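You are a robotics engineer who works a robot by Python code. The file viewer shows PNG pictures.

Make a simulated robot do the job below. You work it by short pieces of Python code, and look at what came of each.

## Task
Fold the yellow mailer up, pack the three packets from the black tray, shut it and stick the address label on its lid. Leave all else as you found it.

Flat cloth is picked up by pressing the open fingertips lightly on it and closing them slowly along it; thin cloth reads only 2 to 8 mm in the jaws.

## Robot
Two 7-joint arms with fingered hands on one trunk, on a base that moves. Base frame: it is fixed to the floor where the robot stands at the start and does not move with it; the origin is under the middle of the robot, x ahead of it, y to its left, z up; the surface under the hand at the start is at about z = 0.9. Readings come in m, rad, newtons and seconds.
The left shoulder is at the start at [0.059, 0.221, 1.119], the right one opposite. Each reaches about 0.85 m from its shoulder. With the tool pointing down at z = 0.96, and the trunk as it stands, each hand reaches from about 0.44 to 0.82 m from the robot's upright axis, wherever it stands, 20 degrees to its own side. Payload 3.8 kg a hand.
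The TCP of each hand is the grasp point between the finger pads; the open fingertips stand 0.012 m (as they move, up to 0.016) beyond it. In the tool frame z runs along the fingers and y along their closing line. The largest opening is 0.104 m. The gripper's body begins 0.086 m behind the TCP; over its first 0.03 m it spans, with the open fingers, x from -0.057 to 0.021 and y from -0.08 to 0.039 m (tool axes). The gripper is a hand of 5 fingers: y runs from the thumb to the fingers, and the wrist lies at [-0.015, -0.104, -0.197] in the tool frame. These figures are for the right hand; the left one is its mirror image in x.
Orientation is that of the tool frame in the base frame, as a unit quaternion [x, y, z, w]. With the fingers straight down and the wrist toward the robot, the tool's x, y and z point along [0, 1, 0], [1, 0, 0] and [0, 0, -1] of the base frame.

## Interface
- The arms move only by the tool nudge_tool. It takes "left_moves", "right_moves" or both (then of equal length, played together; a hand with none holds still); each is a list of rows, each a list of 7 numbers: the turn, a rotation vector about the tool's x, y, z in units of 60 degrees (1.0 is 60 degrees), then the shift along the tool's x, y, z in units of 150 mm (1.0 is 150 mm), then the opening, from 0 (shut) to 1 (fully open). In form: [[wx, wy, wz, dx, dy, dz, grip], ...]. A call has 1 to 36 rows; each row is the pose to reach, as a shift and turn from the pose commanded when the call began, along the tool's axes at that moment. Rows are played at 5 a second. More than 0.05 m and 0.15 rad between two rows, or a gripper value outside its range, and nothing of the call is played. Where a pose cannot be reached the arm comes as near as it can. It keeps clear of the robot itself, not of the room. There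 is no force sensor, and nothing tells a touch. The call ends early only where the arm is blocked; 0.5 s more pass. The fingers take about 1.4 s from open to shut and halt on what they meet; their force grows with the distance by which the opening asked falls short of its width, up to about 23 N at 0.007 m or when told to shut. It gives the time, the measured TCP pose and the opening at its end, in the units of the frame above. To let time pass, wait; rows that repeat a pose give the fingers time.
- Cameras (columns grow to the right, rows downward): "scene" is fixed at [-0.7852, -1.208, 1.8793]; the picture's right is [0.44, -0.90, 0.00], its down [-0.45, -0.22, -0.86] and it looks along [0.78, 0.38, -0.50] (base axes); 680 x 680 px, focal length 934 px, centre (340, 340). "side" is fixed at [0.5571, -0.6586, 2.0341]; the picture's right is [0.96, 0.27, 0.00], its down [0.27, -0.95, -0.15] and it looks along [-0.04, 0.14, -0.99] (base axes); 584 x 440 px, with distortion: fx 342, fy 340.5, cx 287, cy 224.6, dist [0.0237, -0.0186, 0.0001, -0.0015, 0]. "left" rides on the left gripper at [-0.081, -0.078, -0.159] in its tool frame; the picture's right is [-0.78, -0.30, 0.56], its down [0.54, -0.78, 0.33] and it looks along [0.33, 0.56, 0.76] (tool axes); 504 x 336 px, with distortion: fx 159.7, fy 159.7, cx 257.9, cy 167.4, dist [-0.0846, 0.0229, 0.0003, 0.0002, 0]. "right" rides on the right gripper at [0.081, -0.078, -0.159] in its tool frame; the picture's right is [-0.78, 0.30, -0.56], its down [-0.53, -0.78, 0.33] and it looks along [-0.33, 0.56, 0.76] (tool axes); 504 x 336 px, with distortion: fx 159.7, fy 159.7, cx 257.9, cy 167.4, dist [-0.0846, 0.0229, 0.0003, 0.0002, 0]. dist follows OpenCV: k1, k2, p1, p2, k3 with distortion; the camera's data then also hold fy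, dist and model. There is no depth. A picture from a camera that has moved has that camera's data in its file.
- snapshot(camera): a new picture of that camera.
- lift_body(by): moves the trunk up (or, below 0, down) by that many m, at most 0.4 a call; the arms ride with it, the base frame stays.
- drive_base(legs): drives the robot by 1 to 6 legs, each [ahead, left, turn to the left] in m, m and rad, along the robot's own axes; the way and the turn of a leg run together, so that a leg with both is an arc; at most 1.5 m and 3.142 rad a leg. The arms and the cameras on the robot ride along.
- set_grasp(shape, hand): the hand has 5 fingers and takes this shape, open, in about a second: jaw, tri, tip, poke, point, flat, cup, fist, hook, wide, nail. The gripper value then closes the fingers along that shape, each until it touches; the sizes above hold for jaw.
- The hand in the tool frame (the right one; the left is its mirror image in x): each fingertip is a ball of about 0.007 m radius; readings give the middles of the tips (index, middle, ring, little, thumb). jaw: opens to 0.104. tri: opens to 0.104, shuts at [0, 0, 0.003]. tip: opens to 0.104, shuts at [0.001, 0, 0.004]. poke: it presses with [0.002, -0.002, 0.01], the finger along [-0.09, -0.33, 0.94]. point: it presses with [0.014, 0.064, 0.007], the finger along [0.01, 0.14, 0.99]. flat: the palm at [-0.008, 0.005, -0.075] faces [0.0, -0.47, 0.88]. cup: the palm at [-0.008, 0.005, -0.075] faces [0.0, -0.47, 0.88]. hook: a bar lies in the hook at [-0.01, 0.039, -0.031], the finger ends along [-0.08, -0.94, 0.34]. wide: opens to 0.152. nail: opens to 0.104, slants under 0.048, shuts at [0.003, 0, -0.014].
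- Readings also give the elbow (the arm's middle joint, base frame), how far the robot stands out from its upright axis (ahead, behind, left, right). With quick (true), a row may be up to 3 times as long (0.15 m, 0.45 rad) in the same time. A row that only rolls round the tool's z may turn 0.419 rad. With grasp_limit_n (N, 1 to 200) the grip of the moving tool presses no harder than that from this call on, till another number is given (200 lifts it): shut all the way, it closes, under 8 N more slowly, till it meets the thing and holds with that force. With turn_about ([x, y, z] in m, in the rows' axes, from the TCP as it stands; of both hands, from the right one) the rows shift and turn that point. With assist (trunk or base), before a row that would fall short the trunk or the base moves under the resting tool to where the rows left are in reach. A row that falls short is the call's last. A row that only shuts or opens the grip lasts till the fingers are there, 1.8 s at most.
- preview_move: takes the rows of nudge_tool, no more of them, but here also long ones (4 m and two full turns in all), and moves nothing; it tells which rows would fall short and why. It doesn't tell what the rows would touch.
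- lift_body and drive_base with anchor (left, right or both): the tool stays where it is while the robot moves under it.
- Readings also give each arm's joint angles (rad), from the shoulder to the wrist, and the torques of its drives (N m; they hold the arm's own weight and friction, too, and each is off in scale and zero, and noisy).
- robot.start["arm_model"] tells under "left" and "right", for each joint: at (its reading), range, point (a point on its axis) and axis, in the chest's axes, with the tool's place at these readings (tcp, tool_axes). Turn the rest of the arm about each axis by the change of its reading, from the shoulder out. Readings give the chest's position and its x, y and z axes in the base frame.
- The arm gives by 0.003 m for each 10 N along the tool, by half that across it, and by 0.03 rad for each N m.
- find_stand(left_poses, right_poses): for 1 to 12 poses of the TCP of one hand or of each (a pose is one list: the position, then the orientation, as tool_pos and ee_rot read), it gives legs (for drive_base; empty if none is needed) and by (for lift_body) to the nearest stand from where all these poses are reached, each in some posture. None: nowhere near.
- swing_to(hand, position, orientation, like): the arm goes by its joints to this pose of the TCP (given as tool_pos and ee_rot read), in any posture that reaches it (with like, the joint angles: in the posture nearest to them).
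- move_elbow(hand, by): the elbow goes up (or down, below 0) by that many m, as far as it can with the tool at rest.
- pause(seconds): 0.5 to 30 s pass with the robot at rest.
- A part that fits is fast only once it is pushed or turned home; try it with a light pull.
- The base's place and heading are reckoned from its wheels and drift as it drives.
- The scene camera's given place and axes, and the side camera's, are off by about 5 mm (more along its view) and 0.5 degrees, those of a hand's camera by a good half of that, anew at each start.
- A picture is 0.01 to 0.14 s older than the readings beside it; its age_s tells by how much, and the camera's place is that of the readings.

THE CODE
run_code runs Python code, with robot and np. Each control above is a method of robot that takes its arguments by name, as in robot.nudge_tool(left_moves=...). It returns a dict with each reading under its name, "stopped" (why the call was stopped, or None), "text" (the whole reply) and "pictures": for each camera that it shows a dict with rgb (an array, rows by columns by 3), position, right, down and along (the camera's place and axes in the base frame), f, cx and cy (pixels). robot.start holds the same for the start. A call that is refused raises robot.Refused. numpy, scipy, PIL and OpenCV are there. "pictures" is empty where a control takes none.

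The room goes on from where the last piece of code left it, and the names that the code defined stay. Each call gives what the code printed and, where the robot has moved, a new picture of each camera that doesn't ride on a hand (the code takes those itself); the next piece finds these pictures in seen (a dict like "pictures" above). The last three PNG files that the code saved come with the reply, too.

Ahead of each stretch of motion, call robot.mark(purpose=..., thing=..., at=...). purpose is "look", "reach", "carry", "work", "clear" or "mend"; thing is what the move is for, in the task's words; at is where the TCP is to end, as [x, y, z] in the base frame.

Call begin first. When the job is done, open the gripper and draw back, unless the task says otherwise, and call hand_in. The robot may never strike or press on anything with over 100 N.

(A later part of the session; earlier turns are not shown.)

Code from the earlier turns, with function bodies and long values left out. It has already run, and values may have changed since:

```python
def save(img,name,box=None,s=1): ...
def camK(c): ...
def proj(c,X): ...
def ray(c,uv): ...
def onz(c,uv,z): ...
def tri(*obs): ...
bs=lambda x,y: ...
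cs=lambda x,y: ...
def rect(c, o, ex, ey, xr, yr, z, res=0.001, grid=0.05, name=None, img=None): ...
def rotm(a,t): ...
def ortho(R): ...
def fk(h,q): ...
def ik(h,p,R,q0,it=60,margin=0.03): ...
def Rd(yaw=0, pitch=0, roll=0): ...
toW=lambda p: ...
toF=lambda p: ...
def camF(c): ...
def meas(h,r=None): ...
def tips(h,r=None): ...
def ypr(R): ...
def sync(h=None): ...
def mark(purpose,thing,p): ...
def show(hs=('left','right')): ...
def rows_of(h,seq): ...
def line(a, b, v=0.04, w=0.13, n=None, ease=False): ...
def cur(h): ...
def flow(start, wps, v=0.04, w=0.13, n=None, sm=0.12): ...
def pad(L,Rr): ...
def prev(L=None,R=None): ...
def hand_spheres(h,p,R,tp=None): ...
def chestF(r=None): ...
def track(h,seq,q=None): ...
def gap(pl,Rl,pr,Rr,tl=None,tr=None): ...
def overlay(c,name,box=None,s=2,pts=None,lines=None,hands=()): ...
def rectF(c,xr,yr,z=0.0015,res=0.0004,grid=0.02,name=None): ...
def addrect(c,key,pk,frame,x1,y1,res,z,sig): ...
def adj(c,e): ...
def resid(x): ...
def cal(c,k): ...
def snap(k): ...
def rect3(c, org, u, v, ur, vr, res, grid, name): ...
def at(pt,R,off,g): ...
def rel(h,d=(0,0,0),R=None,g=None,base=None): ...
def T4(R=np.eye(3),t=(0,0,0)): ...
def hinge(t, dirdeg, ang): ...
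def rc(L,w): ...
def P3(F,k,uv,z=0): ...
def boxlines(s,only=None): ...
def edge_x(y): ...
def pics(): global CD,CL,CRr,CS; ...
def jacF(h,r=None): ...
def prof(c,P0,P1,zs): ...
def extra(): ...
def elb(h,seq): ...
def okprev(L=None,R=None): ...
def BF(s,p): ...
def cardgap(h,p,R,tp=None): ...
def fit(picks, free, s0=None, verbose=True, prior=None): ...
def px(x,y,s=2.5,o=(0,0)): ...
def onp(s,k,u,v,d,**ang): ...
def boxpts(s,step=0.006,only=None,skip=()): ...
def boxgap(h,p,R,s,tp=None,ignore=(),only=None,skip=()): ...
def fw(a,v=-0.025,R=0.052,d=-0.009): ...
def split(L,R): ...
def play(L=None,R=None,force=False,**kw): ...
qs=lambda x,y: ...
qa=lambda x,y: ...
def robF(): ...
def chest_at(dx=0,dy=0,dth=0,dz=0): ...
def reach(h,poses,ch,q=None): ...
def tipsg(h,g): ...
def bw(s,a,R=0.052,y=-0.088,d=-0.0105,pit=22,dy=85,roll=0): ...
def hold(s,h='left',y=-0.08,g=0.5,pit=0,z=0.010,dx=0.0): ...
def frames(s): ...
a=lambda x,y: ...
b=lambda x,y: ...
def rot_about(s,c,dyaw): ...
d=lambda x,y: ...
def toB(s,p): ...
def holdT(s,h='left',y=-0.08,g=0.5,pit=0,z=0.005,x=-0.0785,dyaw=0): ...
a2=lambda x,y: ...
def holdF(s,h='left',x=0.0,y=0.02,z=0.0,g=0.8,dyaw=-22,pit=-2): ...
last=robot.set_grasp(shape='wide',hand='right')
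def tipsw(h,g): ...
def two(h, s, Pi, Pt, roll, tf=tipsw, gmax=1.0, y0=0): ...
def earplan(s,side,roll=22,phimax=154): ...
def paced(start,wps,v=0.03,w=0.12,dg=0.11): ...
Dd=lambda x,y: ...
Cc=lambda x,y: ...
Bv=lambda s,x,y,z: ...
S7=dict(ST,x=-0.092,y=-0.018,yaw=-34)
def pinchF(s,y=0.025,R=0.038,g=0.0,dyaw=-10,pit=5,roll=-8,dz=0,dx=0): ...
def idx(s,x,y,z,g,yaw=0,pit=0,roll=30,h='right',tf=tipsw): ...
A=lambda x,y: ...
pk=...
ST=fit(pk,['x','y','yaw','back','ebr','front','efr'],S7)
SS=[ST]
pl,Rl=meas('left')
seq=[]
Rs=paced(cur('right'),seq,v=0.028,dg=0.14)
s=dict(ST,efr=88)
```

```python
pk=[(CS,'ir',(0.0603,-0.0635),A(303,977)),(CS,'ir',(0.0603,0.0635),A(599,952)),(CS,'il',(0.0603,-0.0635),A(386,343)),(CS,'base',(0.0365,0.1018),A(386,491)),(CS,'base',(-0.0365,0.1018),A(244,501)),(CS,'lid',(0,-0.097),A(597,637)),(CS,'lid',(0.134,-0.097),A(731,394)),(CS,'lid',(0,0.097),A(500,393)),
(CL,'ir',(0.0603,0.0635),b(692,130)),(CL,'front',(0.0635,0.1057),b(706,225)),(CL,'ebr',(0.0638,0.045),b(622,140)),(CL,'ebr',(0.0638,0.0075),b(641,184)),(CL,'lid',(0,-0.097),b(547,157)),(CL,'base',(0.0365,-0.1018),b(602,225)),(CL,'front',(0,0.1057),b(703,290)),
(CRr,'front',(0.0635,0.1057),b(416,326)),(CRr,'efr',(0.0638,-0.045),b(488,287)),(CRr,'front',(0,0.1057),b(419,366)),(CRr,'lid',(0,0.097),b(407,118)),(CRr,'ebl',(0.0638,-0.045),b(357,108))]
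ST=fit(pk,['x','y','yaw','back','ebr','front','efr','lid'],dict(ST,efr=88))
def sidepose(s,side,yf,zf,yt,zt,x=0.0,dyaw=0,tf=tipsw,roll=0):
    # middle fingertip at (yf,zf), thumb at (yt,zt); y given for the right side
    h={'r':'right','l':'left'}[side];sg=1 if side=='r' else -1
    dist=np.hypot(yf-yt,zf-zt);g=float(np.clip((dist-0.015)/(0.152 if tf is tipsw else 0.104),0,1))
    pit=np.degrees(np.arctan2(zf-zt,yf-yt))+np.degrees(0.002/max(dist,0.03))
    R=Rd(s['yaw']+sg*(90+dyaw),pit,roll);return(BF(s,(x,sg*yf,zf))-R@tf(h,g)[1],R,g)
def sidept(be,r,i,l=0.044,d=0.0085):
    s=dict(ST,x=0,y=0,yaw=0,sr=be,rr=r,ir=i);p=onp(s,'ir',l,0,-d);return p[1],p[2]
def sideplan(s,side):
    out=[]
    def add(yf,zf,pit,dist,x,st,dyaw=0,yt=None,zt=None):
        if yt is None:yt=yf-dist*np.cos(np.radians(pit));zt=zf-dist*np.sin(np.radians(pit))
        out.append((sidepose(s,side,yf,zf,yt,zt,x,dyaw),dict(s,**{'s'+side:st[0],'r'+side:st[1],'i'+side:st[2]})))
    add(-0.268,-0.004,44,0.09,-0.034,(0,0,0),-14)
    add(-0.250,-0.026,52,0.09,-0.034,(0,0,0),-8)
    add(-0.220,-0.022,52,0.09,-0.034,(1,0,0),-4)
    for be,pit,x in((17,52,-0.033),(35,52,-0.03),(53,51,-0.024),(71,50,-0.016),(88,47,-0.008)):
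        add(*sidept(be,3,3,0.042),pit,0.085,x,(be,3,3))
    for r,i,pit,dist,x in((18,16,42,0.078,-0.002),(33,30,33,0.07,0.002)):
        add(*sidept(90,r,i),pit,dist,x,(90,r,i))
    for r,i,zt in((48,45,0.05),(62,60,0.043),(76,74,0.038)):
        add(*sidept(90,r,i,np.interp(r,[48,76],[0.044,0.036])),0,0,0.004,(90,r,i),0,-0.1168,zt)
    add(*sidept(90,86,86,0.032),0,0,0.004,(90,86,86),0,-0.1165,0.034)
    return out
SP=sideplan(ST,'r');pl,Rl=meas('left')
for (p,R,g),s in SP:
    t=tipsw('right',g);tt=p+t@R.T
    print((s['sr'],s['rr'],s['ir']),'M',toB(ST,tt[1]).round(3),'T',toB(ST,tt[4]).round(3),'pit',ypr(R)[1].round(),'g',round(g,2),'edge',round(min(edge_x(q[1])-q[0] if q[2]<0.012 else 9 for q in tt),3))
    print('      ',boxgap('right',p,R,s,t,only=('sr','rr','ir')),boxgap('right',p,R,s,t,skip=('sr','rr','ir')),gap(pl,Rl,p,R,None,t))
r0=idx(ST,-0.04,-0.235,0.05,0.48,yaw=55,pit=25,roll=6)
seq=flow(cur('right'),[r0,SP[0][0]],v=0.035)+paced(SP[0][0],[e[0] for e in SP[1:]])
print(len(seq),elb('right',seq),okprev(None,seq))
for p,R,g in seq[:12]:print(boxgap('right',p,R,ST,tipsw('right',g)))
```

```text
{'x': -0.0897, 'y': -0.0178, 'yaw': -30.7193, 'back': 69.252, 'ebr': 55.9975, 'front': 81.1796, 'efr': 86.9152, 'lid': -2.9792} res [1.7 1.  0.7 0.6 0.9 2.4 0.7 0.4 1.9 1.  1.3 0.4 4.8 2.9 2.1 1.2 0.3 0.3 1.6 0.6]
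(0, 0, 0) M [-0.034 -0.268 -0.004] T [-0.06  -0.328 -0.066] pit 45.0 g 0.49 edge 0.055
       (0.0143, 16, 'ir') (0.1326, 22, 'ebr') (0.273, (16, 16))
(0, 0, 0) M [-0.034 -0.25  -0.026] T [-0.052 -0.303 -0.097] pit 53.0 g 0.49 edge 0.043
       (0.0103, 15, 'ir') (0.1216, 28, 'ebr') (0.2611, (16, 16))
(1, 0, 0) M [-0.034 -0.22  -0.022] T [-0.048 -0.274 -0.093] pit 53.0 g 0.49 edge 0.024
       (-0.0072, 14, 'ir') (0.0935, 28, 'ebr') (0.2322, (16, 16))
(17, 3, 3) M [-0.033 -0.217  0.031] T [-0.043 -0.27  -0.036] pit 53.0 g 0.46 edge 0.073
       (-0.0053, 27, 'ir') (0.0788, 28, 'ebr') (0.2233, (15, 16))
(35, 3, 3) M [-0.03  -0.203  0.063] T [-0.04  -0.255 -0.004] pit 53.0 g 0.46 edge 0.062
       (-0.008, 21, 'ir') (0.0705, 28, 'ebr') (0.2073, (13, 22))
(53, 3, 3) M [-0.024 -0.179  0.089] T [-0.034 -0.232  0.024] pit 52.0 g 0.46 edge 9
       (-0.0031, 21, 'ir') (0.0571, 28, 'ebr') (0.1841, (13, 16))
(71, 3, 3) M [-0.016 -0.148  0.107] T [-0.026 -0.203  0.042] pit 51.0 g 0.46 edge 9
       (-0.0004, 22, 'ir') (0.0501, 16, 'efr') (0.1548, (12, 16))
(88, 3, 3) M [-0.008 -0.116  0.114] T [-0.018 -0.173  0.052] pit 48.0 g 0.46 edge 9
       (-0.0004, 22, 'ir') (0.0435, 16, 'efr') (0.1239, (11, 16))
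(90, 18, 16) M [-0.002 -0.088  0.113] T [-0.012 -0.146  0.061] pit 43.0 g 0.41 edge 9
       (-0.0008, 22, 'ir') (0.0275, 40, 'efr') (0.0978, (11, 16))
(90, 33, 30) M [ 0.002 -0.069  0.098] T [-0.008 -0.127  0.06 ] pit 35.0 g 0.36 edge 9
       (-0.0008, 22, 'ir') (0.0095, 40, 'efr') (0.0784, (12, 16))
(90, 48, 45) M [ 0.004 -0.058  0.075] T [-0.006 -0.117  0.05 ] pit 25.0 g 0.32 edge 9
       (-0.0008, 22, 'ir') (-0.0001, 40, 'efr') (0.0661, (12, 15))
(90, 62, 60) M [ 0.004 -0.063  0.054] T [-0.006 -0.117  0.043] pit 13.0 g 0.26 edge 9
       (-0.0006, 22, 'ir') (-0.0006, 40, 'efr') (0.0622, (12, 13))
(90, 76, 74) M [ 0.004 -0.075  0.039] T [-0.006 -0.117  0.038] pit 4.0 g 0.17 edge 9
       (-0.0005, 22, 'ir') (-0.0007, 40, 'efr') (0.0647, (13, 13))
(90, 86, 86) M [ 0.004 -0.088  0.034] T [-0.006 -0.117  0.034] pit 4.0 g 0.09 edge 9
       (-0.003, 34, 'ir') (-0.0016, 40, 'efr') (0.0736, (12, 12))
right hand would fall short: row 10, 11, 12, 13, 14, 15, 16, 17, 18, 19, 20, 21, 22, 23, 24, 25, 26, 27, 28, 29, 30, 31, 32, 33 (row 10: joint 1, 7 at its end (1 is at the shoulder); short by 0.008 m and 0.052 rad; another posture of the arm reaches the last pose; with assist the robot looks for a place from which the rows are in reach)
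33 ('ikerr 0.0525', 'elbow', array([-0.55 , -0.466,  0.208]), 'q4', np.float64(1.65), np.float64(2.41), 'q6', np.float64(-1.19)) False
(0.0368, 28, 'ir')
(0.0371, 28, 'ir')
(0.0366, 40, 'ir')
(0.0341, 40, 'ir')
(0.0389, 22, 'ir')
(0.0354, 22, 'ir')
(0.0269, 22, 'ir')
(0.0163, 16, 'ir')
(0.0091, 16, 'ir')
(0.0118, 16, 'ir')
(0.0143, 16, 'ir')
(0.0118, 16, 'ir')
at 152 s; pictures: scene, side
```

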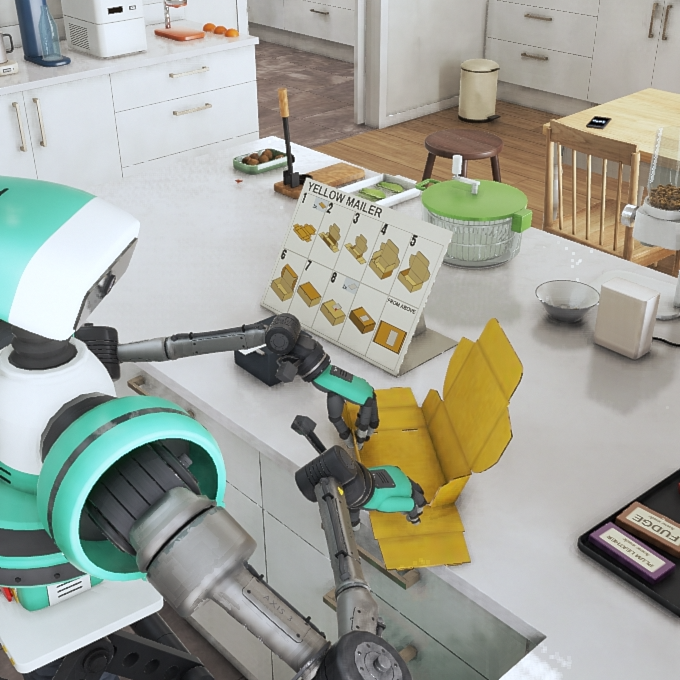

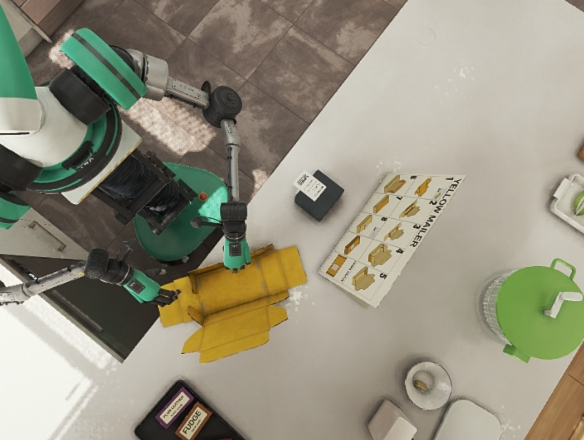

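```python
def sideplan(s,side,x0=-0.034):
    out=[]
    def add(yf,zf,pit,dist,x,st,dyaw=0,yt=None,zt=None):
        if yt is None:yt=yf-dist*np.cos(np.radians(pit));zt=zf-dist*np.sin(np.radians(pit))
        out.append((sidepose(s,side,yf,zf,yt,zt,x,dyaw),dict(s,**{'s'+side:st[0],'r'+side:st[1],'i'+side:st[2]})))
    add(-0.266,0.006,16,0.167,x0,(0,0,0),-16)
    add(-0.252,-0.022,20,0.167,x0,(0,0,0),-10)
    add(-0.222,-0.020,22,0.167,x0,(1,0,0),-6)
    for be,pit,dist,x in((17,24,0.167,x0),(35,26,0.16,x0+0.004),(53,28,0.145,x0+0.01),(71,31,0.128,x0+0.018),(88,34,0.111,-0.008)):
        add(*sidept(be,3,3,0.042),pit,dist,x,(be,3,3),-4*(be<60))
    for r,i,pit,dist,x in((18,16,35,0.094,-0.002),(33,30,31,0.078,0.002)):
        add(*sidept(90,r,i),pit,dist,x,(90,r,i))
    for r,i,zt in((48,45,0.05),(62,60,0.043),(76,74,0.038)):
        add(*sidept(90,r,i,np.interp(r,[48,76],[0.044,0.036])),0,0,0.004,(90,r,i),0,-0.1168,zt)
    add(*sidept(90,86,86,0.032),0,0,0.004,(90,86,86),0,-0.1165,0.034)
    return out
SP=sideplan(ST,'r')
for (p,R,g),s in SP:
    t=tipsw('right',g);tt=p+t@R.T
    print((s['sr'],s['rr'],s['ir']),'M',toB(ST,tt[1]).round(3),'T',tt[4].round(3),'g',round(g,2),'edge',round(min(edge_x(q[1])-q[0] if q[2]<0.012 else 9 for q in tt),3),'wrist',(p+R@[-0.015,-0.104,-0.197]).round(3),boxgap('right',p,R,s,t,only=('sr','rr','ir')))
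r0=idx(ST,-0.04,-0.235,0.058,0.8,yaw=52,pit=6,roll=6)
appr=flow(cur('right'),[r0,SP[0][0]],v=0.035)
seq=appr+paced(SP[0][0],[e[0] for e in SP[1:]])
print(len(seq),elb('right',seq),okprev(None,seq))
for (p,R,g),tk in zip(seq,track('right',seq)):print(boxgap('right',p,R,ST,tipsw('right',g)),tk[0].round(2),tk[2][3].round(2))
```

```text
(0, 0, 0) M [-0.034 -0.266  0.006] T [-0.378 -0.331 -0.04 ] g 1.0 edge 0.053 wrist [-0.42  -0.39   0.127] (0.0124, 16, 'ir')
(0, 0, 0) M [-0.034 -0.252 -0.022] T [-0.357 -0.329 -0.079] g 1.0 edge 0.041 wrist [-0.4   -0.401  0.083] (0.0068, 15, 'ir')
(1, 0, 0) M [-0.034 -0.222 -0.02 ] T [-0.333 -0.309 -0.082] g 1.0 edge 0.021 wrist [-0.374 -0.388  0.076] (-0.0057, 34, 'ir')
(17, 3, 3) M [-0.034 -0.217  0.031] T [-0.325 -0.306 -0.037] g 1.0 edge 0.14 wrist [-0.366 -0.391  0.119] (-0.0054, 27, 'ir')
(35, 3, 3) M [-0.03  -0.203  0.063] T [-0.309 -0.289 -0.007] g 0.95 edge 0.123 wrist [-0.357 -0.382  0.147] (-0.0082, 15, 'ir')
(53, 3, 3) M [-0.024 -0.179  0.089] T [-0.283 -0.258  0.022] g 0.86 edge 9 wrist [-0.339 -0.365  0.175] (-0.0032, 21, 'ir')
(71, 3, 3) M [-0.016 -0.148  0.107] T [-0.244 -0.226  0.041] g 0.74 edge 9 wrist [-0.302 -0.352  0.188] (-0.0004, 22, 'ir')
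(88, 3, 3) M [-0.008 -0.116  0.114] T [-0.211 -0.187  0.052] g 0.63 edge 9 wrist [-0.278 -0.326  0.188] (-0.0004, 22, 'ir')
(90, 18, 16) M [-0.002 -0.088  0.113] T [-0.185 -0.153  0.059] g 0.52 edge 9 wrist [-0.256 -0.301  0.187] (-0.0008, 22, 'ir')
(90, 33, 30) M [ 0.002 -0.069  0.098] T [-0.166 -0.13   0.058] g 0.41 edge 9 wrist [-0.236 -0.276  0.192] (-0.0008, 22, 'ir')
(90, 48, 45) M [ 0.004 -0.058  0.075] T [-0.155 -0.115  0.05 ] g 0.32 edge 9 wrist [-0.219 -0.251  0.201] (-0.0008, 22, 'ir')
(90, 62, 60) M [ 0.004 -0.063  0.054] T [-0.155 -0.115  0.043] g 0.26 edge 9 wrist [-0.204 -0.226  0.22 ] (-0.0006, 22, 'ir')
(90, 76, 74) M [ 0.004 -0.075  0.039] T [-0.155 -0.115  0.038] g 0.17 edge 9 wrist [-0.192 -0.206  0.231] (-0.0005, 22, 'ir')
(90, 86, 86) M [ 0.004 -0.088  0.034] T [-0.155 -0.115  0.034] g 0.09 edge 9 wrist [-0.195 -0.211  0.227] (-0.003, 34, 'ir')
32 ('ikerr 0.0001', 'elbow', array([-0.55 , -0.467,  0.21 ]), 'q4', np.float64(1.68), np.float64(2.44), 'q6', np.float64(-1.17)) True
(0.0372, 28, 'ir') [ 0.5   1.06 -0.85  2.35  0.37 -1.17  1.4 ] [-0.55 -0.47  0.21]
(0.0386, 28, 'ir') [ 0.48  1.18 -0.84  2.38  0.43 -1.07  1.33] [-0.56 -0.48  0.23]
(0.0403, 22, 'ir') [ 0.45  1.33 -0.83  2.41  0.5  -0.92  1.24] [-0.58 -0.5   0.27]
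(0.0422, 22, 'ir') [ 0.43  1.48 -0.83  2.43  0.58 -0.76  1.13] [-0.6  -0.51  0.31]
(0.0438, 22, 'ir') [ 0.41  1.62 -0.84  2.44  0.65 -0.59  1.01] [-0.62 -0.52  0.35]
(0.0382, 22, 'ir') [ 0.37  1.71 -0.88  2.41  0.64 -0.41  0.91] [-0.63 -0.51  0.37]
(0.0263, 22, 'ir') [ 0.34  1.73 -0.95  2.34  0.53 -0.22  0.87] [-0.63 -0.51  0.37]
(0.0151, 16, 'ir') [ 0.36  1.71 -1.05  2.25  0.4  -0.06  0.84] [-0.63 -0.52  0.36]
(0.0115, 16, 'ir') [ 0.41  1.68 -1.16  2.17  0.34  0.07  0.79] [-0.63 -0.52  0.35]
(0.0124, 16, 'ir') [ 0.42  1.67 -1.18  2.14  0.33  0.11  0.75] [-0.63 -0.52  0.35]
(0.0066, 16, 'ir') [ 0.37  1.59 -1.14  2.05  0.21  0.18  0.81] [-0.62 -0.52  0.33]
(0.0068, 15, 'ir') [ 0.36  1.51 -1.13  1.96  0.11  0.26  0.85] [-0.61 -0.51  0.31]
(-0.0072, 34, 'ir') [ 0.44  1.42 -1.16  1.89 -0.15  0.31  1.08] [-0.6  -0.51  0.29]
(-0.0018, 22, 'ir') [ 0.48  1.46 -1.16  1.94 -0.17  0.33  1.13] [-0.6  -0.51  0.3 ]
(0.0225, 22, 'ir') [ 0.51  1.5  -1.15  1.97 -0.2   0.35  1.19] [-0.61 -0.51  0.31]
(0.0386, 22, 'ir') [ 0.54  1.52 -1.14  2.   -0.23  0.35  1.25] [-0.61 -0.51  0.31]
(0.0548, 22, 'ir') [ 0.57  1.53 -1.13  2.03 -0.26  0.34  1.31] [-0.61 -0.51  0.32]
(0.0627, 28, 'ebr') [ 0.61  1.51 -1.11  2.04 -0.33  0.33  1.42] [-0.6  -0.51  0.32]
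(0.0577, 28, 'ebr') [ 0.65  1.5  -1.11  2.06 -0.42  0.33  1.53] [-0.6  -0.51  0.31]
(0.0418, 40, 'ir') [ 0.7   1.44 -1.1   2.02 -0.49  0.37  1.61] [-0.59 -0.51  0.3 ]
(0.0359, 40, 'ir') [ 0.74  1.38 -1.1   1.97 -0.54  0.42  1.67] [-0.57 -0.5   0.29]
(0.0383, 40, 'ir') [ 0.77  1.32 -1.1   1.95 -0.58  0.41  1.7 ] [-0.56 -0.5   0.28]
(0.0436, 16, 'efr') [ 0.8   1.26 -1.11  1.92 -0.6   0.39  1.73] [-0.55 -0.49  0.27]
(0.0437, 16, 'efr') [ 0.84  1.21 -1.14  1.89 -0.64  0.38  1.77] [-0.54 -0.49  0.26]
(0.041, 40, 'ebr') [ 0.88  1.16 -1.16  1.85 -0.68  0.37  1.81] [-0.52 -0.48  0.26]
(0.0169, 40, 'efr') [ 1.06  1.08 -1.33  1.8  -0.85  0.34  2.02] [-0.5  -0.47  0.26]
(-0.0001, 40, 'efr') [ 1.28  1.   -1.57  1.75 -1.06  0.34  2.31] [-0.47 -0.45  0.29]
(-0.0003, 40, 'efr') [ 1.42  0.96 -1.71  1.74 -1.2   0.38  2.5 ] [-0.45 -0.45  0.3 ]
(-0.0006, 40, 'efr') [ 1.52  0.91 -1.8   1.72 -1.3   0.44  2.65] [-0.44 -0.44  0.32]
(-0.0009, 40, 'efr') [ 1.56  0.88 -1.84  1.7  -1.35  0.5   2.74] [-0.43 -0.43  0.33]
(-0.0007, 40, 'efr') [ 1.6   0.84 -1.87  1.68 -1.39  0.56  2.8 ] [-0.42 -0.42  0.33]
(-0.0016, 40, 'efr') [ 1.59  0.85 -1.88  1.69 -1.39  0.55  2.79] [-0.42 -0.42  0.33]
at 152 s; pictures: scene, side
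```

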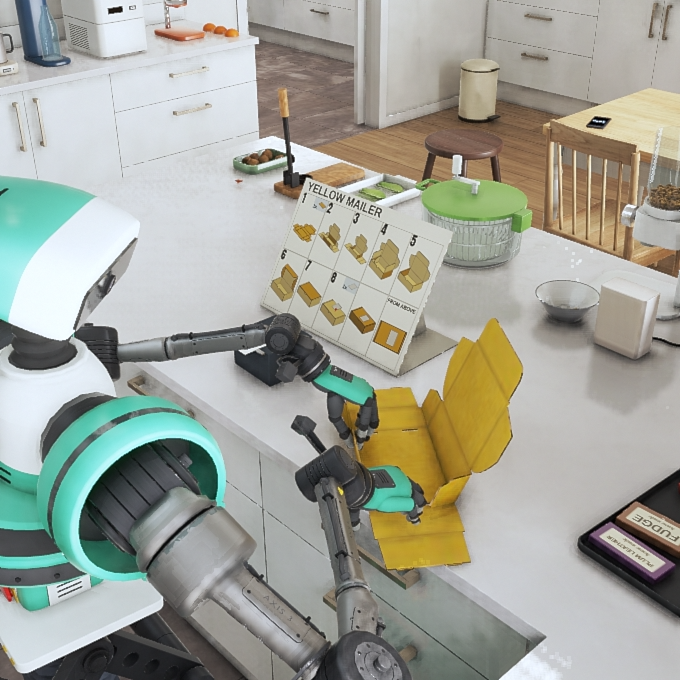

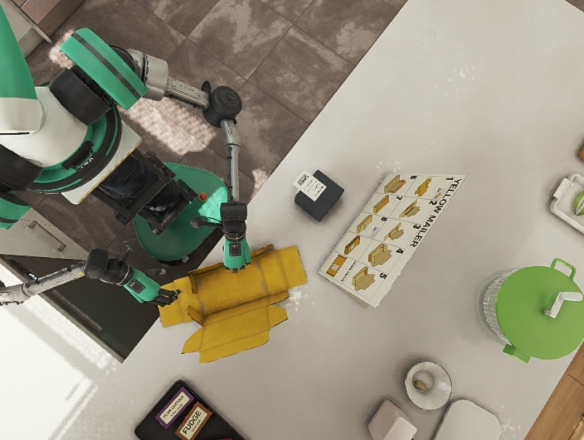

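```python
print([j['range'] for j in robot.start['arm_model']['right']['joints']] if 'joints' in robot.start['arm_model']['right'] else robot.start['arm_model']['right'])
cp,cr=chestF()
q=np.array([0.73,0.65,-0.67,1.2,1.7,-0.83,-1.04])
rev=seq[::-1]
p0,R0_=cp+cr@fk('right',q)[0],cr@fk('right',q)[1]
for pp,RR,_ in line((p0,R0_,1),rev[0],v=0.03):q,e=ik('right',cr.T@(pp-cp),cr.T@RR,q)
tk=track('right',rev,q)
for t_ in tk[::-1]:print(t_[0].round(2),round(t_[1],4),t_[2][3].round(2))
print(last['right_joint angles'],[k for k in last if 'elbow' in k],toF(last['right_elbow']))
```

```text
{'at': [0.31451, 1.21649, 0.85399, 1.95931, 1.38823, -1.97641, 0.12357], 'range': [[-1.15192, 2.96706], [-0.40143, 2.56563], [-2.56563, 2.56563], [0.03491, 2.51327], [-2.86234, 2.86234], [-2.00713, 2.00713], [-3.00197, 3.00197]], 'point': [[0.0397, -0.1519, 0.0002], [0.0397, -0.2209, 0.0003], [0.0491, -0.3031, -0.0286], [0.0831, -0.5026, -0.0701], [0.1257, -0.5193, 0.0288], [0.2003, -0.494, 0.2375], [0.2405, -0.494, 0.1999]], 'axis': [[0.0, -1.0, 0.0001], [-0.9508, 0.0, -0.3097], [0.1074, -0.9379, -0.3298], [-0.9077, -0.2279, 0.3524], [0.3347, 0.1133, 0.9355], [0.0841, -0.9924, 0.0901], [0.7303, -0.0002, -0.6832]], 'slides': [False, False, False, False, False, False, False], 'tcp': [0.3372, -0.479, 0.0611], 'tool_axes': [[0.0001, 1.0, -0.0001], [0.9851, 0.0, 0.1721], [0.1721, -0.0002, -0.9851]]}
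[-1.13  2.15  0.7   2.35  0.38 -0.92  2.11] 0.0 [-0.47 -0.46  0.39]
[-1.06  2.06  0.62  2.38  0.36 -0.84  1.98] 0.0002 [-0.49 -0.47  0.39]
[-0.94  1.93  0.49  2.41  0.37 -0.73  1.76] 0.0 [-0.53 -0.49  0.39]
[-0.74  1.78  0.29  2.43  0.46 -0.64  1.44] 0.0001 [-0.57 -0.51  0.37]
[-0.76  1.46  0.37  2.44  0.72 -0.67  0.84] 0.0 [-0.63 -0.51  0.31]
[-0.9   1.33  0.49  2.41  0.87 -0.61  0.48] 0.0002 [-0.67 -0.51  0.29]
[-1.02  1.31  0.53  2.34  1.   -0.45  0.2 ] 0.0 [-0.68 -0.51  0.29]
[-1.15  1.34  0.57  2.25  1.3  -0.27 -0.22] 0.0001 [-0.68 -0.51  0.3 ]
[-1.15  1.36  0.52  2.17  1.82 -0.21 -0.83] 0.0001 [-0.67 -0.51  0.31]
[-1.15  1.37  0.5   2.14  2.07 -0.2  -1.11] 0.0 [-0.67 -0.51  0.31]
[-0.79  1.33  0.14  2.05  2.24 -0.27 -1.36] 0.0 [-0.67 -0.51  0.28]
[-0.55  1.22 -0.05  1.96  2.22 -0.39 -1.44] 0.0 [-0.67 -0.5   0.25]
[-0.31  1.15 -0.23  1.89  2.14 -0.47 -1.41] 0.0 [-0.65 -0.49  0.22]
[-0.34  1.19 -0.17  1.94  2.18 -0.49 -1.4 ] 0.0 [-0.65 -0.49  0.23]
[-0.39  1.23 -0.09  1.98  2.21 -0.5  -1.39] 0.0 [-0.65 -0.5   0.24]
[-0.38  1.25 -0.08  2.    2.22 -0.49 -1.36] 0.0 [-0.65 -0.5   0.25]
[-0.36  1.28 -0.06  2.03  2.23 -0.48 -1.32] 0.0 [-0.64 -0.5   0.26]
[-0.27  1.29 -0.12  2.04  2.21 -0.47 -1.26] 0.0 [-0.64 -0.5   0.26]
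[-0.17  1.29 -0.18  2.06  2.18 -0.46 -1.19] 0.0001 [-0.63 -0.5   0.26]
[-0.01  1.23 -0.27  2.02  2.12 -0.53 -1.14] 0.0 [-0.62 -0.49  0.24]
[ 0.12  1.16 -0.34  1.97  2.08 -0.6  -1.11] 0.0 [-0.6  -0.49  0.22]
[ 0.2   1.1  -0.4   1.95  2.03 -0.6  -1.07] 0.0 [-0.59 -0.48  0.21]
[ 0.28  1.04 -0.45  1.92  1.99 -0.61 -1.04] 0.0 [-0.58 -0.47  0.2 ]
[ 0.34  0.99 -0.49  1.89  1.94 -0.61 -1.01] 0.0 [-0.56 -0.46  0.19]
[ 0.4   0.94 -0.54  1.85  1.9  -0.6  -0.98] 0.0 [-0.55 -0.45  0.18]
[ 0.53  0.88 -0.65  1.8   1.75 -0.63 -0.83] 0.0001 [-0.52 -0.44  0.18]
[ 0.65  0.83 -0.75  1.75  1.56 -0.71 -0.65] 0.0 [-0.5  -0.42  0.18]
[ 0.72  0.81 -0.8   1.74  1.46 -0.79 -0.54] 0.0 [-0.49 -0.42  0.19]
[ 0.78  0.78 -0.85  1.72  1.38 -0.88 -0.46] 0.0 [-0.47 -0.41  0.19]
[ 0.83  0.76 -0.88  1.7   1.33 -0.95 -0.41] 0.0 [-0.46 -0.41  0.2 ]
[ 0.87  0.74 -0.91  1.68  1.29 -1.02 -0.37] 0.0001 [-0.46 -0.4   0.2 ]
[ 0.85  0.76 -0.91  1.68  1.3  -1.01 -0.38] 0.0 [-0.46 -0.41  0.2 ]
[0.508, 1.016, -0.862, 2.335, 0.335, -1.215, 1.426] ['left_elbow', 'right_elbow'] [-0.5425 -0.4611  0.1986]
at 152 s; pictures: none, as the robot has not moved
```

```python
def tryvia(vs):
    ap=flow(cur('right'),vs+[SP[0][0]],v=0.035);sq=ap+paced(SP[0][0],[e[0] for e in SP[1:]])
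    tk=track('right',sq);Q=np.array([t[0] for t in tk])
    print(len(ap),'err %.4f'%max(t[1] for t in tk),'q6max',Q[:,5].max().round(2),'q at A',Q[len(ap)+1].round(2),'end',Q[-1].round(2),'gap',min(boxgap('right',p,R,ST,tipsw('right',g))[0] for p,R,g in ap))
    return ap
for vs in ([idx(ST,0.0,-0.215,0.07,0.7,yaw=50,pit=-5,roll=0),idx(ST,-0.02,-0.255,0.045,0.9,yaw=78,pit=2,roll=0)],
           [idx(ST,0.0,-0.215,0.07,0.7,yaw=50,pit=-5,roll=-10),idx(ST,-0.02,-0.255,0.045,0.9,yaw=78,pit=2,roll=-12)],
           [idx(ST,-0.01,-0.23,0.06,0.8,yaw=62,pit=0,roll=-15)],
           [idx(ST,0.02,-0.22,0.07,0.8,yaw=70,pit=0,roll=-5)]):
    tryvia(vs)
# joint swing
qa=np.array(last['right_joint angles'])
up=rel('right',(0,0,0.03),base=SP[0][0])
for seed in ([0.1,1.0,-0.4,2.1,2.0,-0.6,-1.0],[-0.2,1.0,-0.2,2.1,2.0,-0.6,-1.0],[0.3,0.8,-0.4,2.1,2.2,-0.6,-1.3]):
    qb,e=ik('right',cr.T@(up[0]-cp),cr.T@up[1],np.array(seed,float),it=100);print(qb.round(2),e,(cp+cr@fk('right',qb)[2][3]).round(2))
    for s_ in np.linspace(0,1,7):
        f=fk('right',qa+(qb-qa)*s_);p=cp+cr@f[0];R=cr@f[1];print('   ',toB(ST,p).round(3),ypr(R).round(),boxgap('right',p,R,ST,tipsw('right',0.45)))
```

```text
13 err 0.0244 q6max -0.11 q at A [ 1.84  1.58 -2.57  2.03  2.86 -0.21 -1.87] end [ 1.31  0.88 -1.51  1.69  1.57 -0.72 -0.33] gap 0.0124
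15 err 0.0244 q6max -0.09 q at A [ 1.84  1.58 -2.57  2.03  2.86 -0.21 -1.87] end [ 1.31  0.88 -1.51  1.69  1.57 -0.72 -0.33] gap 0.0124
13 err 0.0002 q6max 0.76 q at A [-0.03  1.5  -0.73  1.96 -0.02  0.26  0.96] end [ 1.26  0.87 -1.45  1.69 -1.6   0.75  2.82] gap 0.0109
13 err 0.0244 q6max -0.09 q at A [ 1.84  1.58 -2.57  2.03  2.86 -0.21 -1.87] end [ 1.31  0.88 -1.51  1.69  1.57 -0.72 -0.33] gap 0.011
[-1.09  1.24  0.57  2.21  1.78 -0.36 -0.84] 5.425965261828227e-05 [-0.7  -0.5   0.29]
    [-0.065 -0.172  0.05 ] [-8.  6. 17.] (0.0326, 16, 'efr')
    [-0.092 -0.203  0.014] [ 3. -1. 16.] (-0.0038, 28, 'ir')
    [-0.11  -0.234 -0.007] [14. -3. 17.] (-0.0045, 21, 'ir')
    [-0.117 -0.263 -0.015] [25. -0. 18.] (-0.0043, 26, 'ir')
    [-0.111 -0.289 -0.015] [34.  6. 16.] (0.0091, 20, 'ir')
    [-0.093 -0.313 -0.01 ] [40. 12. 10.] (0.0279, 21, 'ir')
    [-0.065 -0.335 -0.002] [43. 17. -0.] (0.0454, 16, 'ir')
[-1.06  1.22  0.55  2.21  1.76 -0.37 -0.83] 2.5603655584485074e-05 [-0.7  -0.5   0.29]
    [-0.065 -0.172  0.05 ] [-8.  6. 17.] (0.0326, 16, 'efr')
    [-0.091 -0.202  0.014] [ 3. -1. 15.] (-0.0027, 28, 'ir')
    [-0.11  -0.232 -0.006] [14. -3. 17.] (-0.0065, 21, 'ir')
    [-0.117 -0.261 -0.014] [25. -0. 18.] (-0.0052, 26, 'ir')
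    [-0.111 -0.287 -0.014] [34.  6. 16.] (0.0078, 20, 'ir')
    [-0.093 -0.312 -0.01 ] [40. 12. 10.] (0.0264, 21, 'ir')
    [-0.065 -0.335 -0.002] [43. 17. -0.] (0.0454, 16, 'ir')
[-1.12  1.25  0.58  2.21  1.8  -0.34 -0.85] 3.4792627063163826e-05 [-0.7  -0.5   0.29]
    [-0.065 -0.172  0.05 ] [-8.  6. 17.] (0.0326, 16, 'efr')
    [-0.092 -0.204  0.013] [ 3. -1. 16.] (-0.0046, 28, 'ir')
    [-0.111 -0.236 -0.007] [14. -4. 17.] (-0.0036, 21, 'ir')
    [-0.118 -0.265 -0.015] [25. -0. 18.] (-0.0041, 26, 'ir')
    [-0.112 -0.291 -0.015] [34.  6. 16.] (0.0103, 20, 'ir')
    [-0.093 -0.314 -0.01 ] [40. 12. 10.] (0.029, 21, 'ir')
    [-0.065 -0.335 -0.002] [43. 17. -0.] (0.0454, 16, 'ir')
at 152 s; pictures: none, as the robot has not moved
```

```python
def sideplan(s,side,x0=-0.034):
    out=[]
    def add(yf,zf,pit,dist,x,st,dyaw=0,yt=None,zt=None):
        if yt is None:yt=yf-dist*np.cos(np.radians(pit));zt=zf-dist*np.sin(np.radians(pit))
        out.append((sidepose(s,side,yf,zf,yt,zt,x,dyaw),dict(s,**{'s'+side:st[0],'r'+side:st[1],'i'+side:st[2]})))
    add(-0.264,0.008,8,0.167,x0,(0,0,0),-6)
    add(-0.252,-0.022,13,0.167,x0,(0,0,0),-3)
    add(-0.224,-0.019,16,0.167,x0,(1,0,0),0)
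    for be,pit,dist,x in((17,18,0.167,x0),(35,21,0.16,x0+0.004),(53,24,0.145,x0+0.01),(71,28,0.128,x0+0.018),(88,32,0.111,-0.008)):
        add(*sidept(be,3,3,0.042),pit,dist,x,(be,3,3),0)
    for r,i,pit,dist,x in((18,16,34,0.094,-0.002),(33,30,31,0.078,0.002)):
        add(*sidept(90,r,i),pit,dist,x,(90,r,i))
    for r,i,zt in((48,45,0.05),(62,60,0.043),(76,74,0.038)):
        add(*sidept(90,r,i,np.interp(r,[48,76],[0.044,0.036])),0,0,0.004,(90,r,i),0,-0.1168,zt)
    add(*sidept(90,86,86,0.032),0,0,0.004,(90,86,86),0,-0.1165,0.034)
    return out
SP=sideplan(ST,'r')
ap=tryvia([idx(ST,0.0,-0.215,0.07,0.7,yaw=50,pit=-5,roll=0),idx(ST,-0.03,-0.255,0.045,0.9,yaw=76,pit=0,roll=0)])
sq=ap+paced(SP[0][0],[e[0] for e in SP[1:]])
print(len(sq),okprev(None,sq),okprev(None,ap))
for t_ in track('right',sq):print(t_[0].round(2),round(t_[1],4),t_[2][3].round(2))
```

```text
13 err 0.0001 q6max -0.35 q at A [ 0.48  1.51 -1.13  1.94  2.48 -0.37 -1.55] end [ 1.37  0.88 -1.59  1.69  1.6  -0.68 -0.33] gap 0.014
35 True True
[ 0.52  1.05 -0.85  2.33  0.38 -1.2   1.39] 0.0 [-0.55 -0.46  0.21]
[ 0.54  1.1  -0.84  2.34  0.48 -1.16  1.3 ] 0.0 [-0.55 -0.47  0.22]
[ 0.58  1.17 -0.83  2.33  0.62 -1.12  1.14] 0.0 [-0.55 -0.48  0.24]
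[ 0.62  1.23 -0.82  2.32  0.76 -1.1   0.98] 0.0 [-0.56 -0.49  0.26]
[ 0.66  1.28 -0.82  2.3   0.89 -1.09  0.81] 0.0 [-0.56 -0.5   0.27]
[ 0.67  1.34 -0.81  2.28  1.   -1.07  0.64] 0.0 [-0.57 -0.5   0.29]
[ 0.65  1.42 -0.81  2.27  1.09 -0.97  0.47] 0.0 [-0.58 -0.51  0.3 ]
[ 0.61  1.51 -0.83  2.27  1.2  -0.81  0.28] 0.0001 [-0.6  -0.51  0.32]
[ 0.57  1.59 -0.85  2.25  1.36 -0.68  0.04] 0.0001 [-0.61 -0.52  0.34]
[ 0.53  1.65 -0.9   2.21  1.54 -0.55 -0.26] 0.0 [-0.62 -0.52  0.35]
[ 0.49  1.67 -0.97  2.16  1.79 -0.43 -0.63] 0.0 [-0.62 -0.52  0.36]
[ 0.48  1.65 -1.04  2.11  2.06 -0.36 -0.98] 0.0 [-0.62 -0.52  0.35]
[ 0.49  1.64 -1.08  2.08  2.17 -0.35 -1.13] 0.0 [-0.62 -0.52  0.35]
[ 0.49  1.58 -1.12  2.01  2.32 -0.35 -1.34] 0.0001 [-0.62 -0.51  0.33]
[ 0.48  1.51 -1.13  1.94  2.48 -0.37 -1.55] 0.0 [-0.61 -0.51  0.31]
[ 0.5   1.42 -1.12  1.88  2.47 -0.42 -1.57] 0.0 [-0.59 -0.51  0.29]
[ 0.52  1.46 -1.1   1.93  2.47 -0.42 -1.53] 0.0 [-0.6  -0.51  0.3 ]
[ 0.54  1.5  -1.08  1.97  2.48 -0.43 -1.5 ] 0.0 [-0.6  -0.51  0.31]
[ 0.56  1.51 -1.07  1.99  2.49 -0.44 -1.48] 0.0 [-0.6  -0.51  0.31]
[ 0.58  1.51 -1.05  2.01  2.5  -0.44 -1.46] 0.0 [-0.6  -0.51  0.32]
[ 0.61  1.49 -1.03  2.02  2.47 -0.44 -1.4 ] 0.0 [-0.6  -0.51  0.31]
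[ 0.64  1.47 -1.02  2.02  2.44 -0.45 -1.33] 0.0 [-0.59 -0.51  0.31]
[ 0.66  1.42 -1.01  2.01  2.41 -0.44 -1.29] 0.0 [-0.59 -0.51  0.3 ]
[ 0.69  1.37 -1.01  1.99  2.38 -0.44 -1.25] 0.0 [-0.58 -0.5   0.29]
[ 0.71  1.31 -1.01  1.96  2.36 -0.43 -1.24] 0.0 [-0.56 -0.5   0.28]
[ 0.73  1.25 -1.01  1.93  2.35 -0.42 -1.23] 0.0 [-0.55 -0.49  0.27]
[ 0.76  1.19 -1.03  1.89  2.32 -0.41 -1.2 ] 0.0 [-0.54 -0.48  0.26]
[ 0.79  1.13 -1.04  1.86  2.29 -0.4  -1.19] 0.0 [-0.53 -0.48  0.25]
[ 0.92  1.06 -1.17  1.8   2.14 -0.39 -1.02] 0.0 [-0.5  -0.46  0.25]
[ 1.13  0.99 -1.37  1.75  1.92 -0.41 -0.75] 0.0001 [-0.47 -0.45  0.26]
[ 1.23  0.97 -1.47  1.74  1.79 -0.47 -0.57] 0.0001 [-0.46 -0.45  0.28]
[ 1.31  0.92 -1.53  1.72  1.69 -0.55 -0.44] 0.0001 [-0.45 -0.44  0.29]
[ 1.35  0.89 -1.56  1.7   1.64 -0.62 -0.37] 0.0 [-0.44 -0.43  0.29]
[ 1.38  0.86 -1.59  1.68  1.6  -0.69 -0.32] 0.0 [-0.43 -0.42  0.3 ]
[ 1.37  0.88 -1.59  1.69  1.6  -0.68 -0.33] 0.0001 [-0.43 -0.43  0.29]
at 152 s; pictures: scene, side
```

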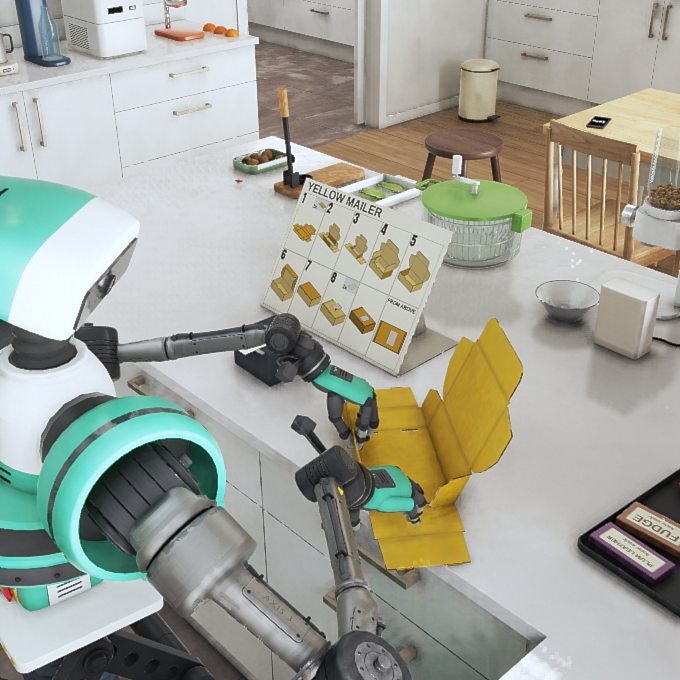

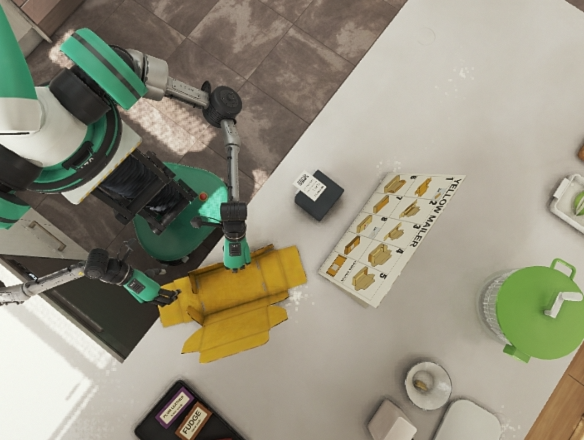

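```python
sq=ap+paced(SP[0][0],[SP[1][0]])
lw=rel('left',Bv(ST,0.0045,0,-0.0015))
Ls=line(cur('left'),lw,n=3)
mark('reach','yellow mailer right side wall',sq[-1][0])
play(Ls,sq)
show()
print([toB(ST,t).round(4) for t in tips('right')],last['right_fingertips'],toF(last['right_elbow']))
pics()
s=dict(ST,front=88)
overlay(CS,'a.png',(300,290,560,640),3,lines=boxlines(s))
overlay(CRr,'b.png',None,2,lines=boxlines(s))
overlay(CL,'c.png',None,2,lines=boxlines(s))
```

```text
left p [-0.1327  0.0401  0.037 ] ypr [-44.1   6.   -8. ] w 0.0 err [-0.2  0.2  9.7] [-0.68 -0.68  0.01]
   index [-0.1334  0.0312  0.0336] thumb [-0.1397  0.0437  0.0343] q [ 0.81  0.59 -0.86  1.65  1.05 -1.02  0.02] tau [5.15, 1.47, -0.49, 1.11, -0.03, -1.13, -0.1]
right p [-0.3003 -0.2721 -0.0566] ypr [56.1 13.5 -0.2] w 0.1514 err [-1.1  2.5 -1. ] [-0.24 -0.11 -0.21]
   index [-0.2637 -0.2045 -0.0241] thumb [-0.3469 -0.3423 -0.0616] q [ 0.44  1.52 -1.1   1.95  2.46 -0.35 -1.53] tau [6.21, 9.39, 6.35, 1.74, 0.4, 0.16, 0.0]
t 156.5 stopped None
[array([-0.0543, -0.2494, -0.0241]), array([-0.0365, -0.249 , -0.0243]), array([-0.0191, -0.2509, -0.0202]), array([-0.0023, -0.2619, -0.0007]), array([-0.0554, -0.4104, -0.0616])] [[0.0072, 0.082, -0.0137], [-0.0105, 0.0833, -0.0131], [-0.028, 0.0833, -0.0173], [-0.0455, 0.0781, -0.0385], [-0.0005, -0.0831, -0.0149]] [-0.6084 -0.5121  0.3143]
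at 156 s; pictures: scene, side, a.png, b.png, c.png
```

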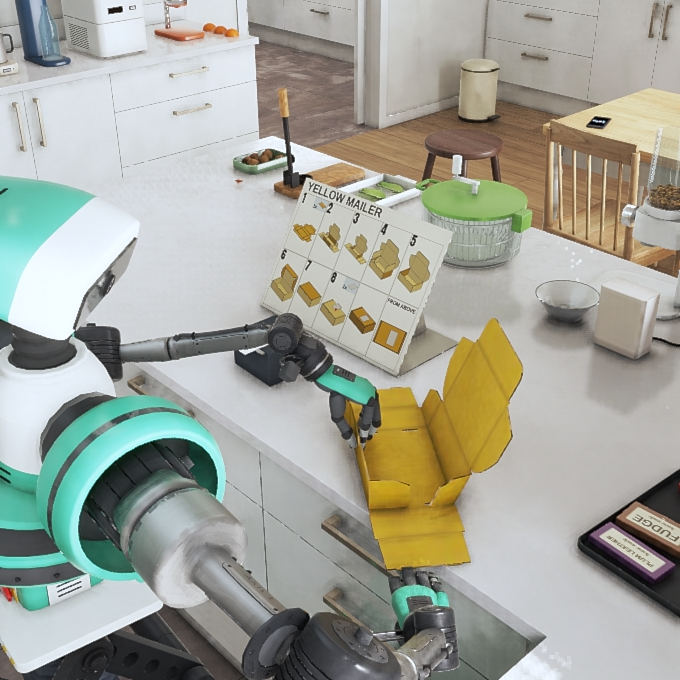

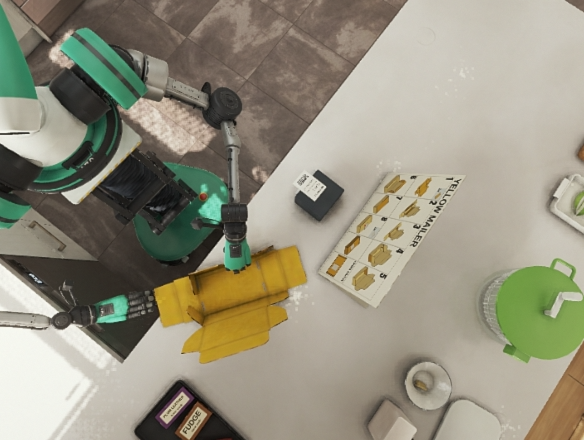

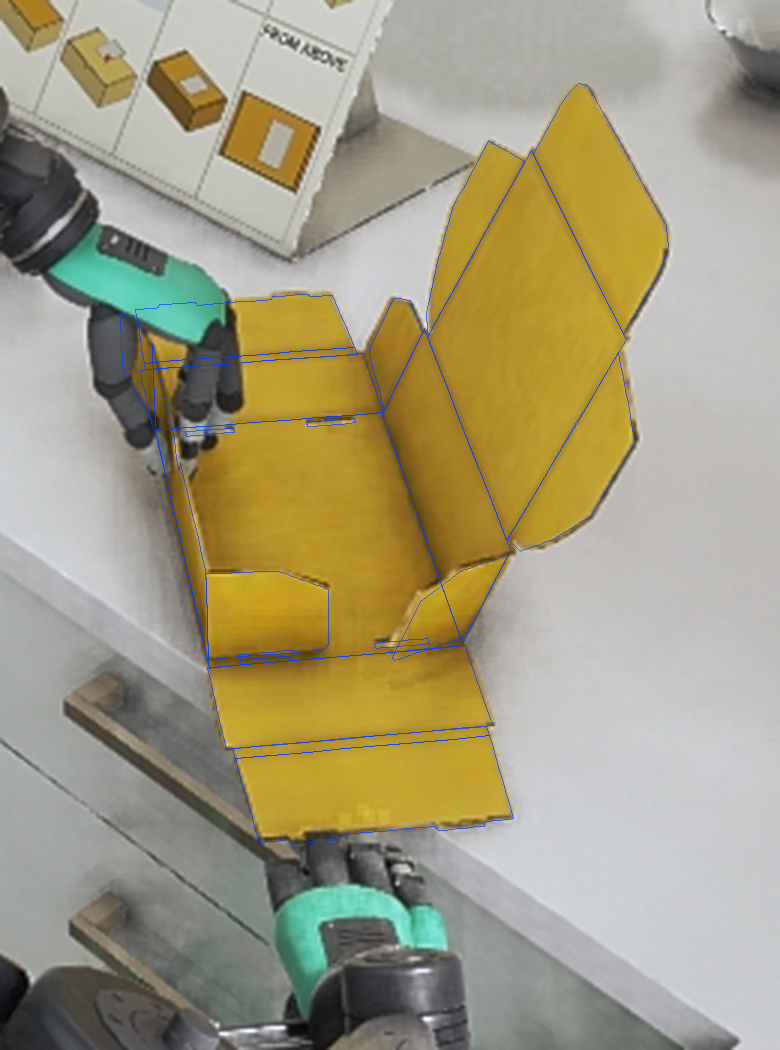

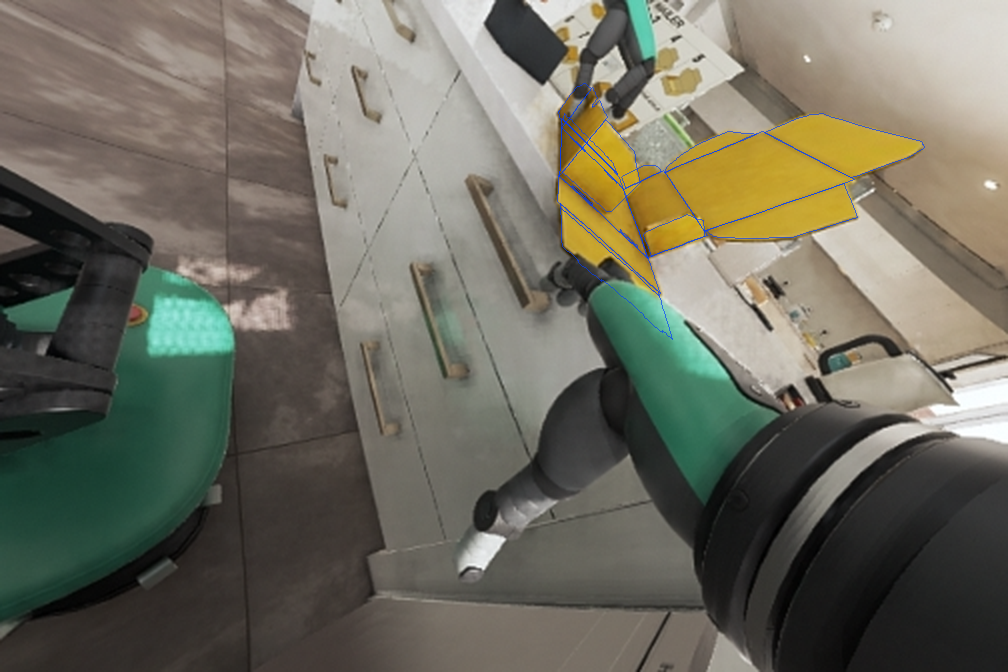

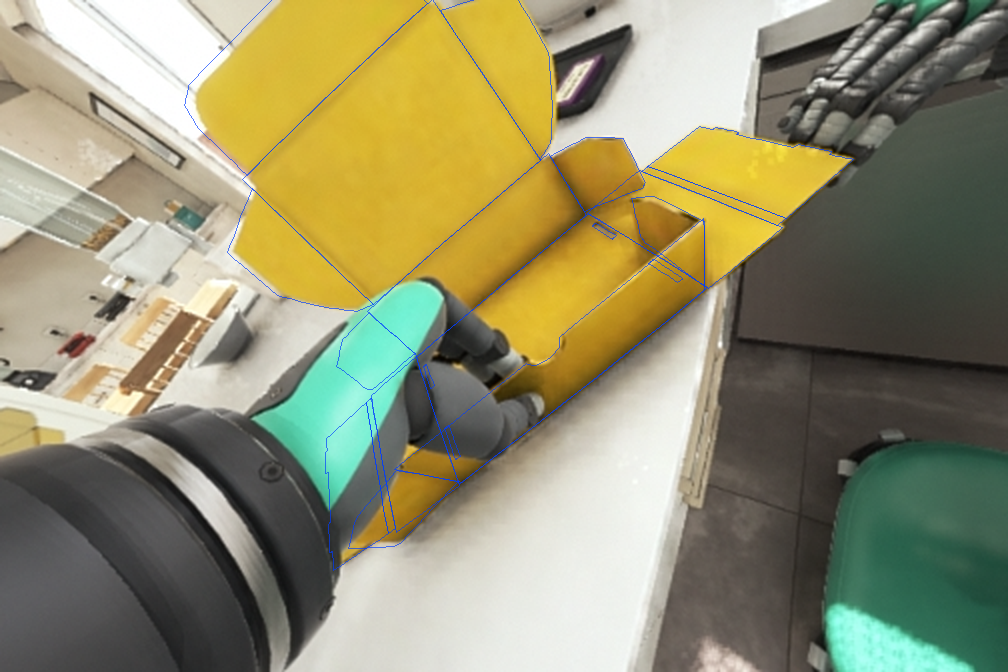

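```python
ST['front']=88
SP=sideplan(ST,'r')
wa=sidepose(ST,'r',-0.230,-0.021,-0.230-0.167*np.cos(0.27),-0.021-0.167*np.sin(0.27),-0.034,-1)
wb=sidepose(ST,'r',-0.221,0.002,-0.221-0.167*np.cos(0.29),0.002-0.167*np.sin(0.29),-0.034,0)
sq=paced(cur('right'),[wa,wb]+[e[0] for e in SP[3:8]],v=0.025)
print(len(sq))
mark('work','yellow mailer right side wall',sq[-1][0])
play(None,sq)
show()
print([toB(ST,t).round(4) for t in tips('right')])
pics()
s=SP[7][1]
overlay(CS,'a.png',(300,290,560,600),3.5,lines=boxlines(s))
overlay(CRr,'b.png',None,2,lines=boxlines(s))
overlay(CL,'c.png',None,2,lines=boxlines(s))
```

```text
11
left p [-0.1327  0.04    0.0369] ypr [-44.    5.9  -7.8] w 0.0 err [-0.1  0.1  9.6] [-0.45 -0.79  0.12]
   index [-0.1334  0.0311  0.0335] thumb [-0.1396  0.0436  0.0342] q [ 0.81  0.58 -0.86  1.65  1.05 -1.01  0.02] tau [4.71, 0.76, -0.66, 1.07, -0.01, -1.15, -0.21]
right p [-0.1912 -0.1485  0.0902] ypr [59.6 32.9 -0.3] w 0.0893 err [-1.5  0.6  1.7] [-0.26 -0.19  0.27]
   index [-0.1753 -0.1087  0.111 ] thumb [-0.2041 -0.1692  0.0668] q [ 0.73  1.24 -1.01  1.93  2.33 -0.42 -1.21] tau [9.53, 5.92, 7.89, 2.17, 0.5, 0.49, 0.01]
t 159.1 stopped None
[array([-0.0272, -0.1219,  0.111 ]), array([-0.0095, -0.1183,  0.1149]), array([ 0.0062, -0.116 ,  0.1216]), array([ 0.0211, -0.1269,  0.1367]), array([-0.021 , -0.1886,  0.0668])]
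at 159 s; pictures: scene, side, a.png, b.png, c.png
```

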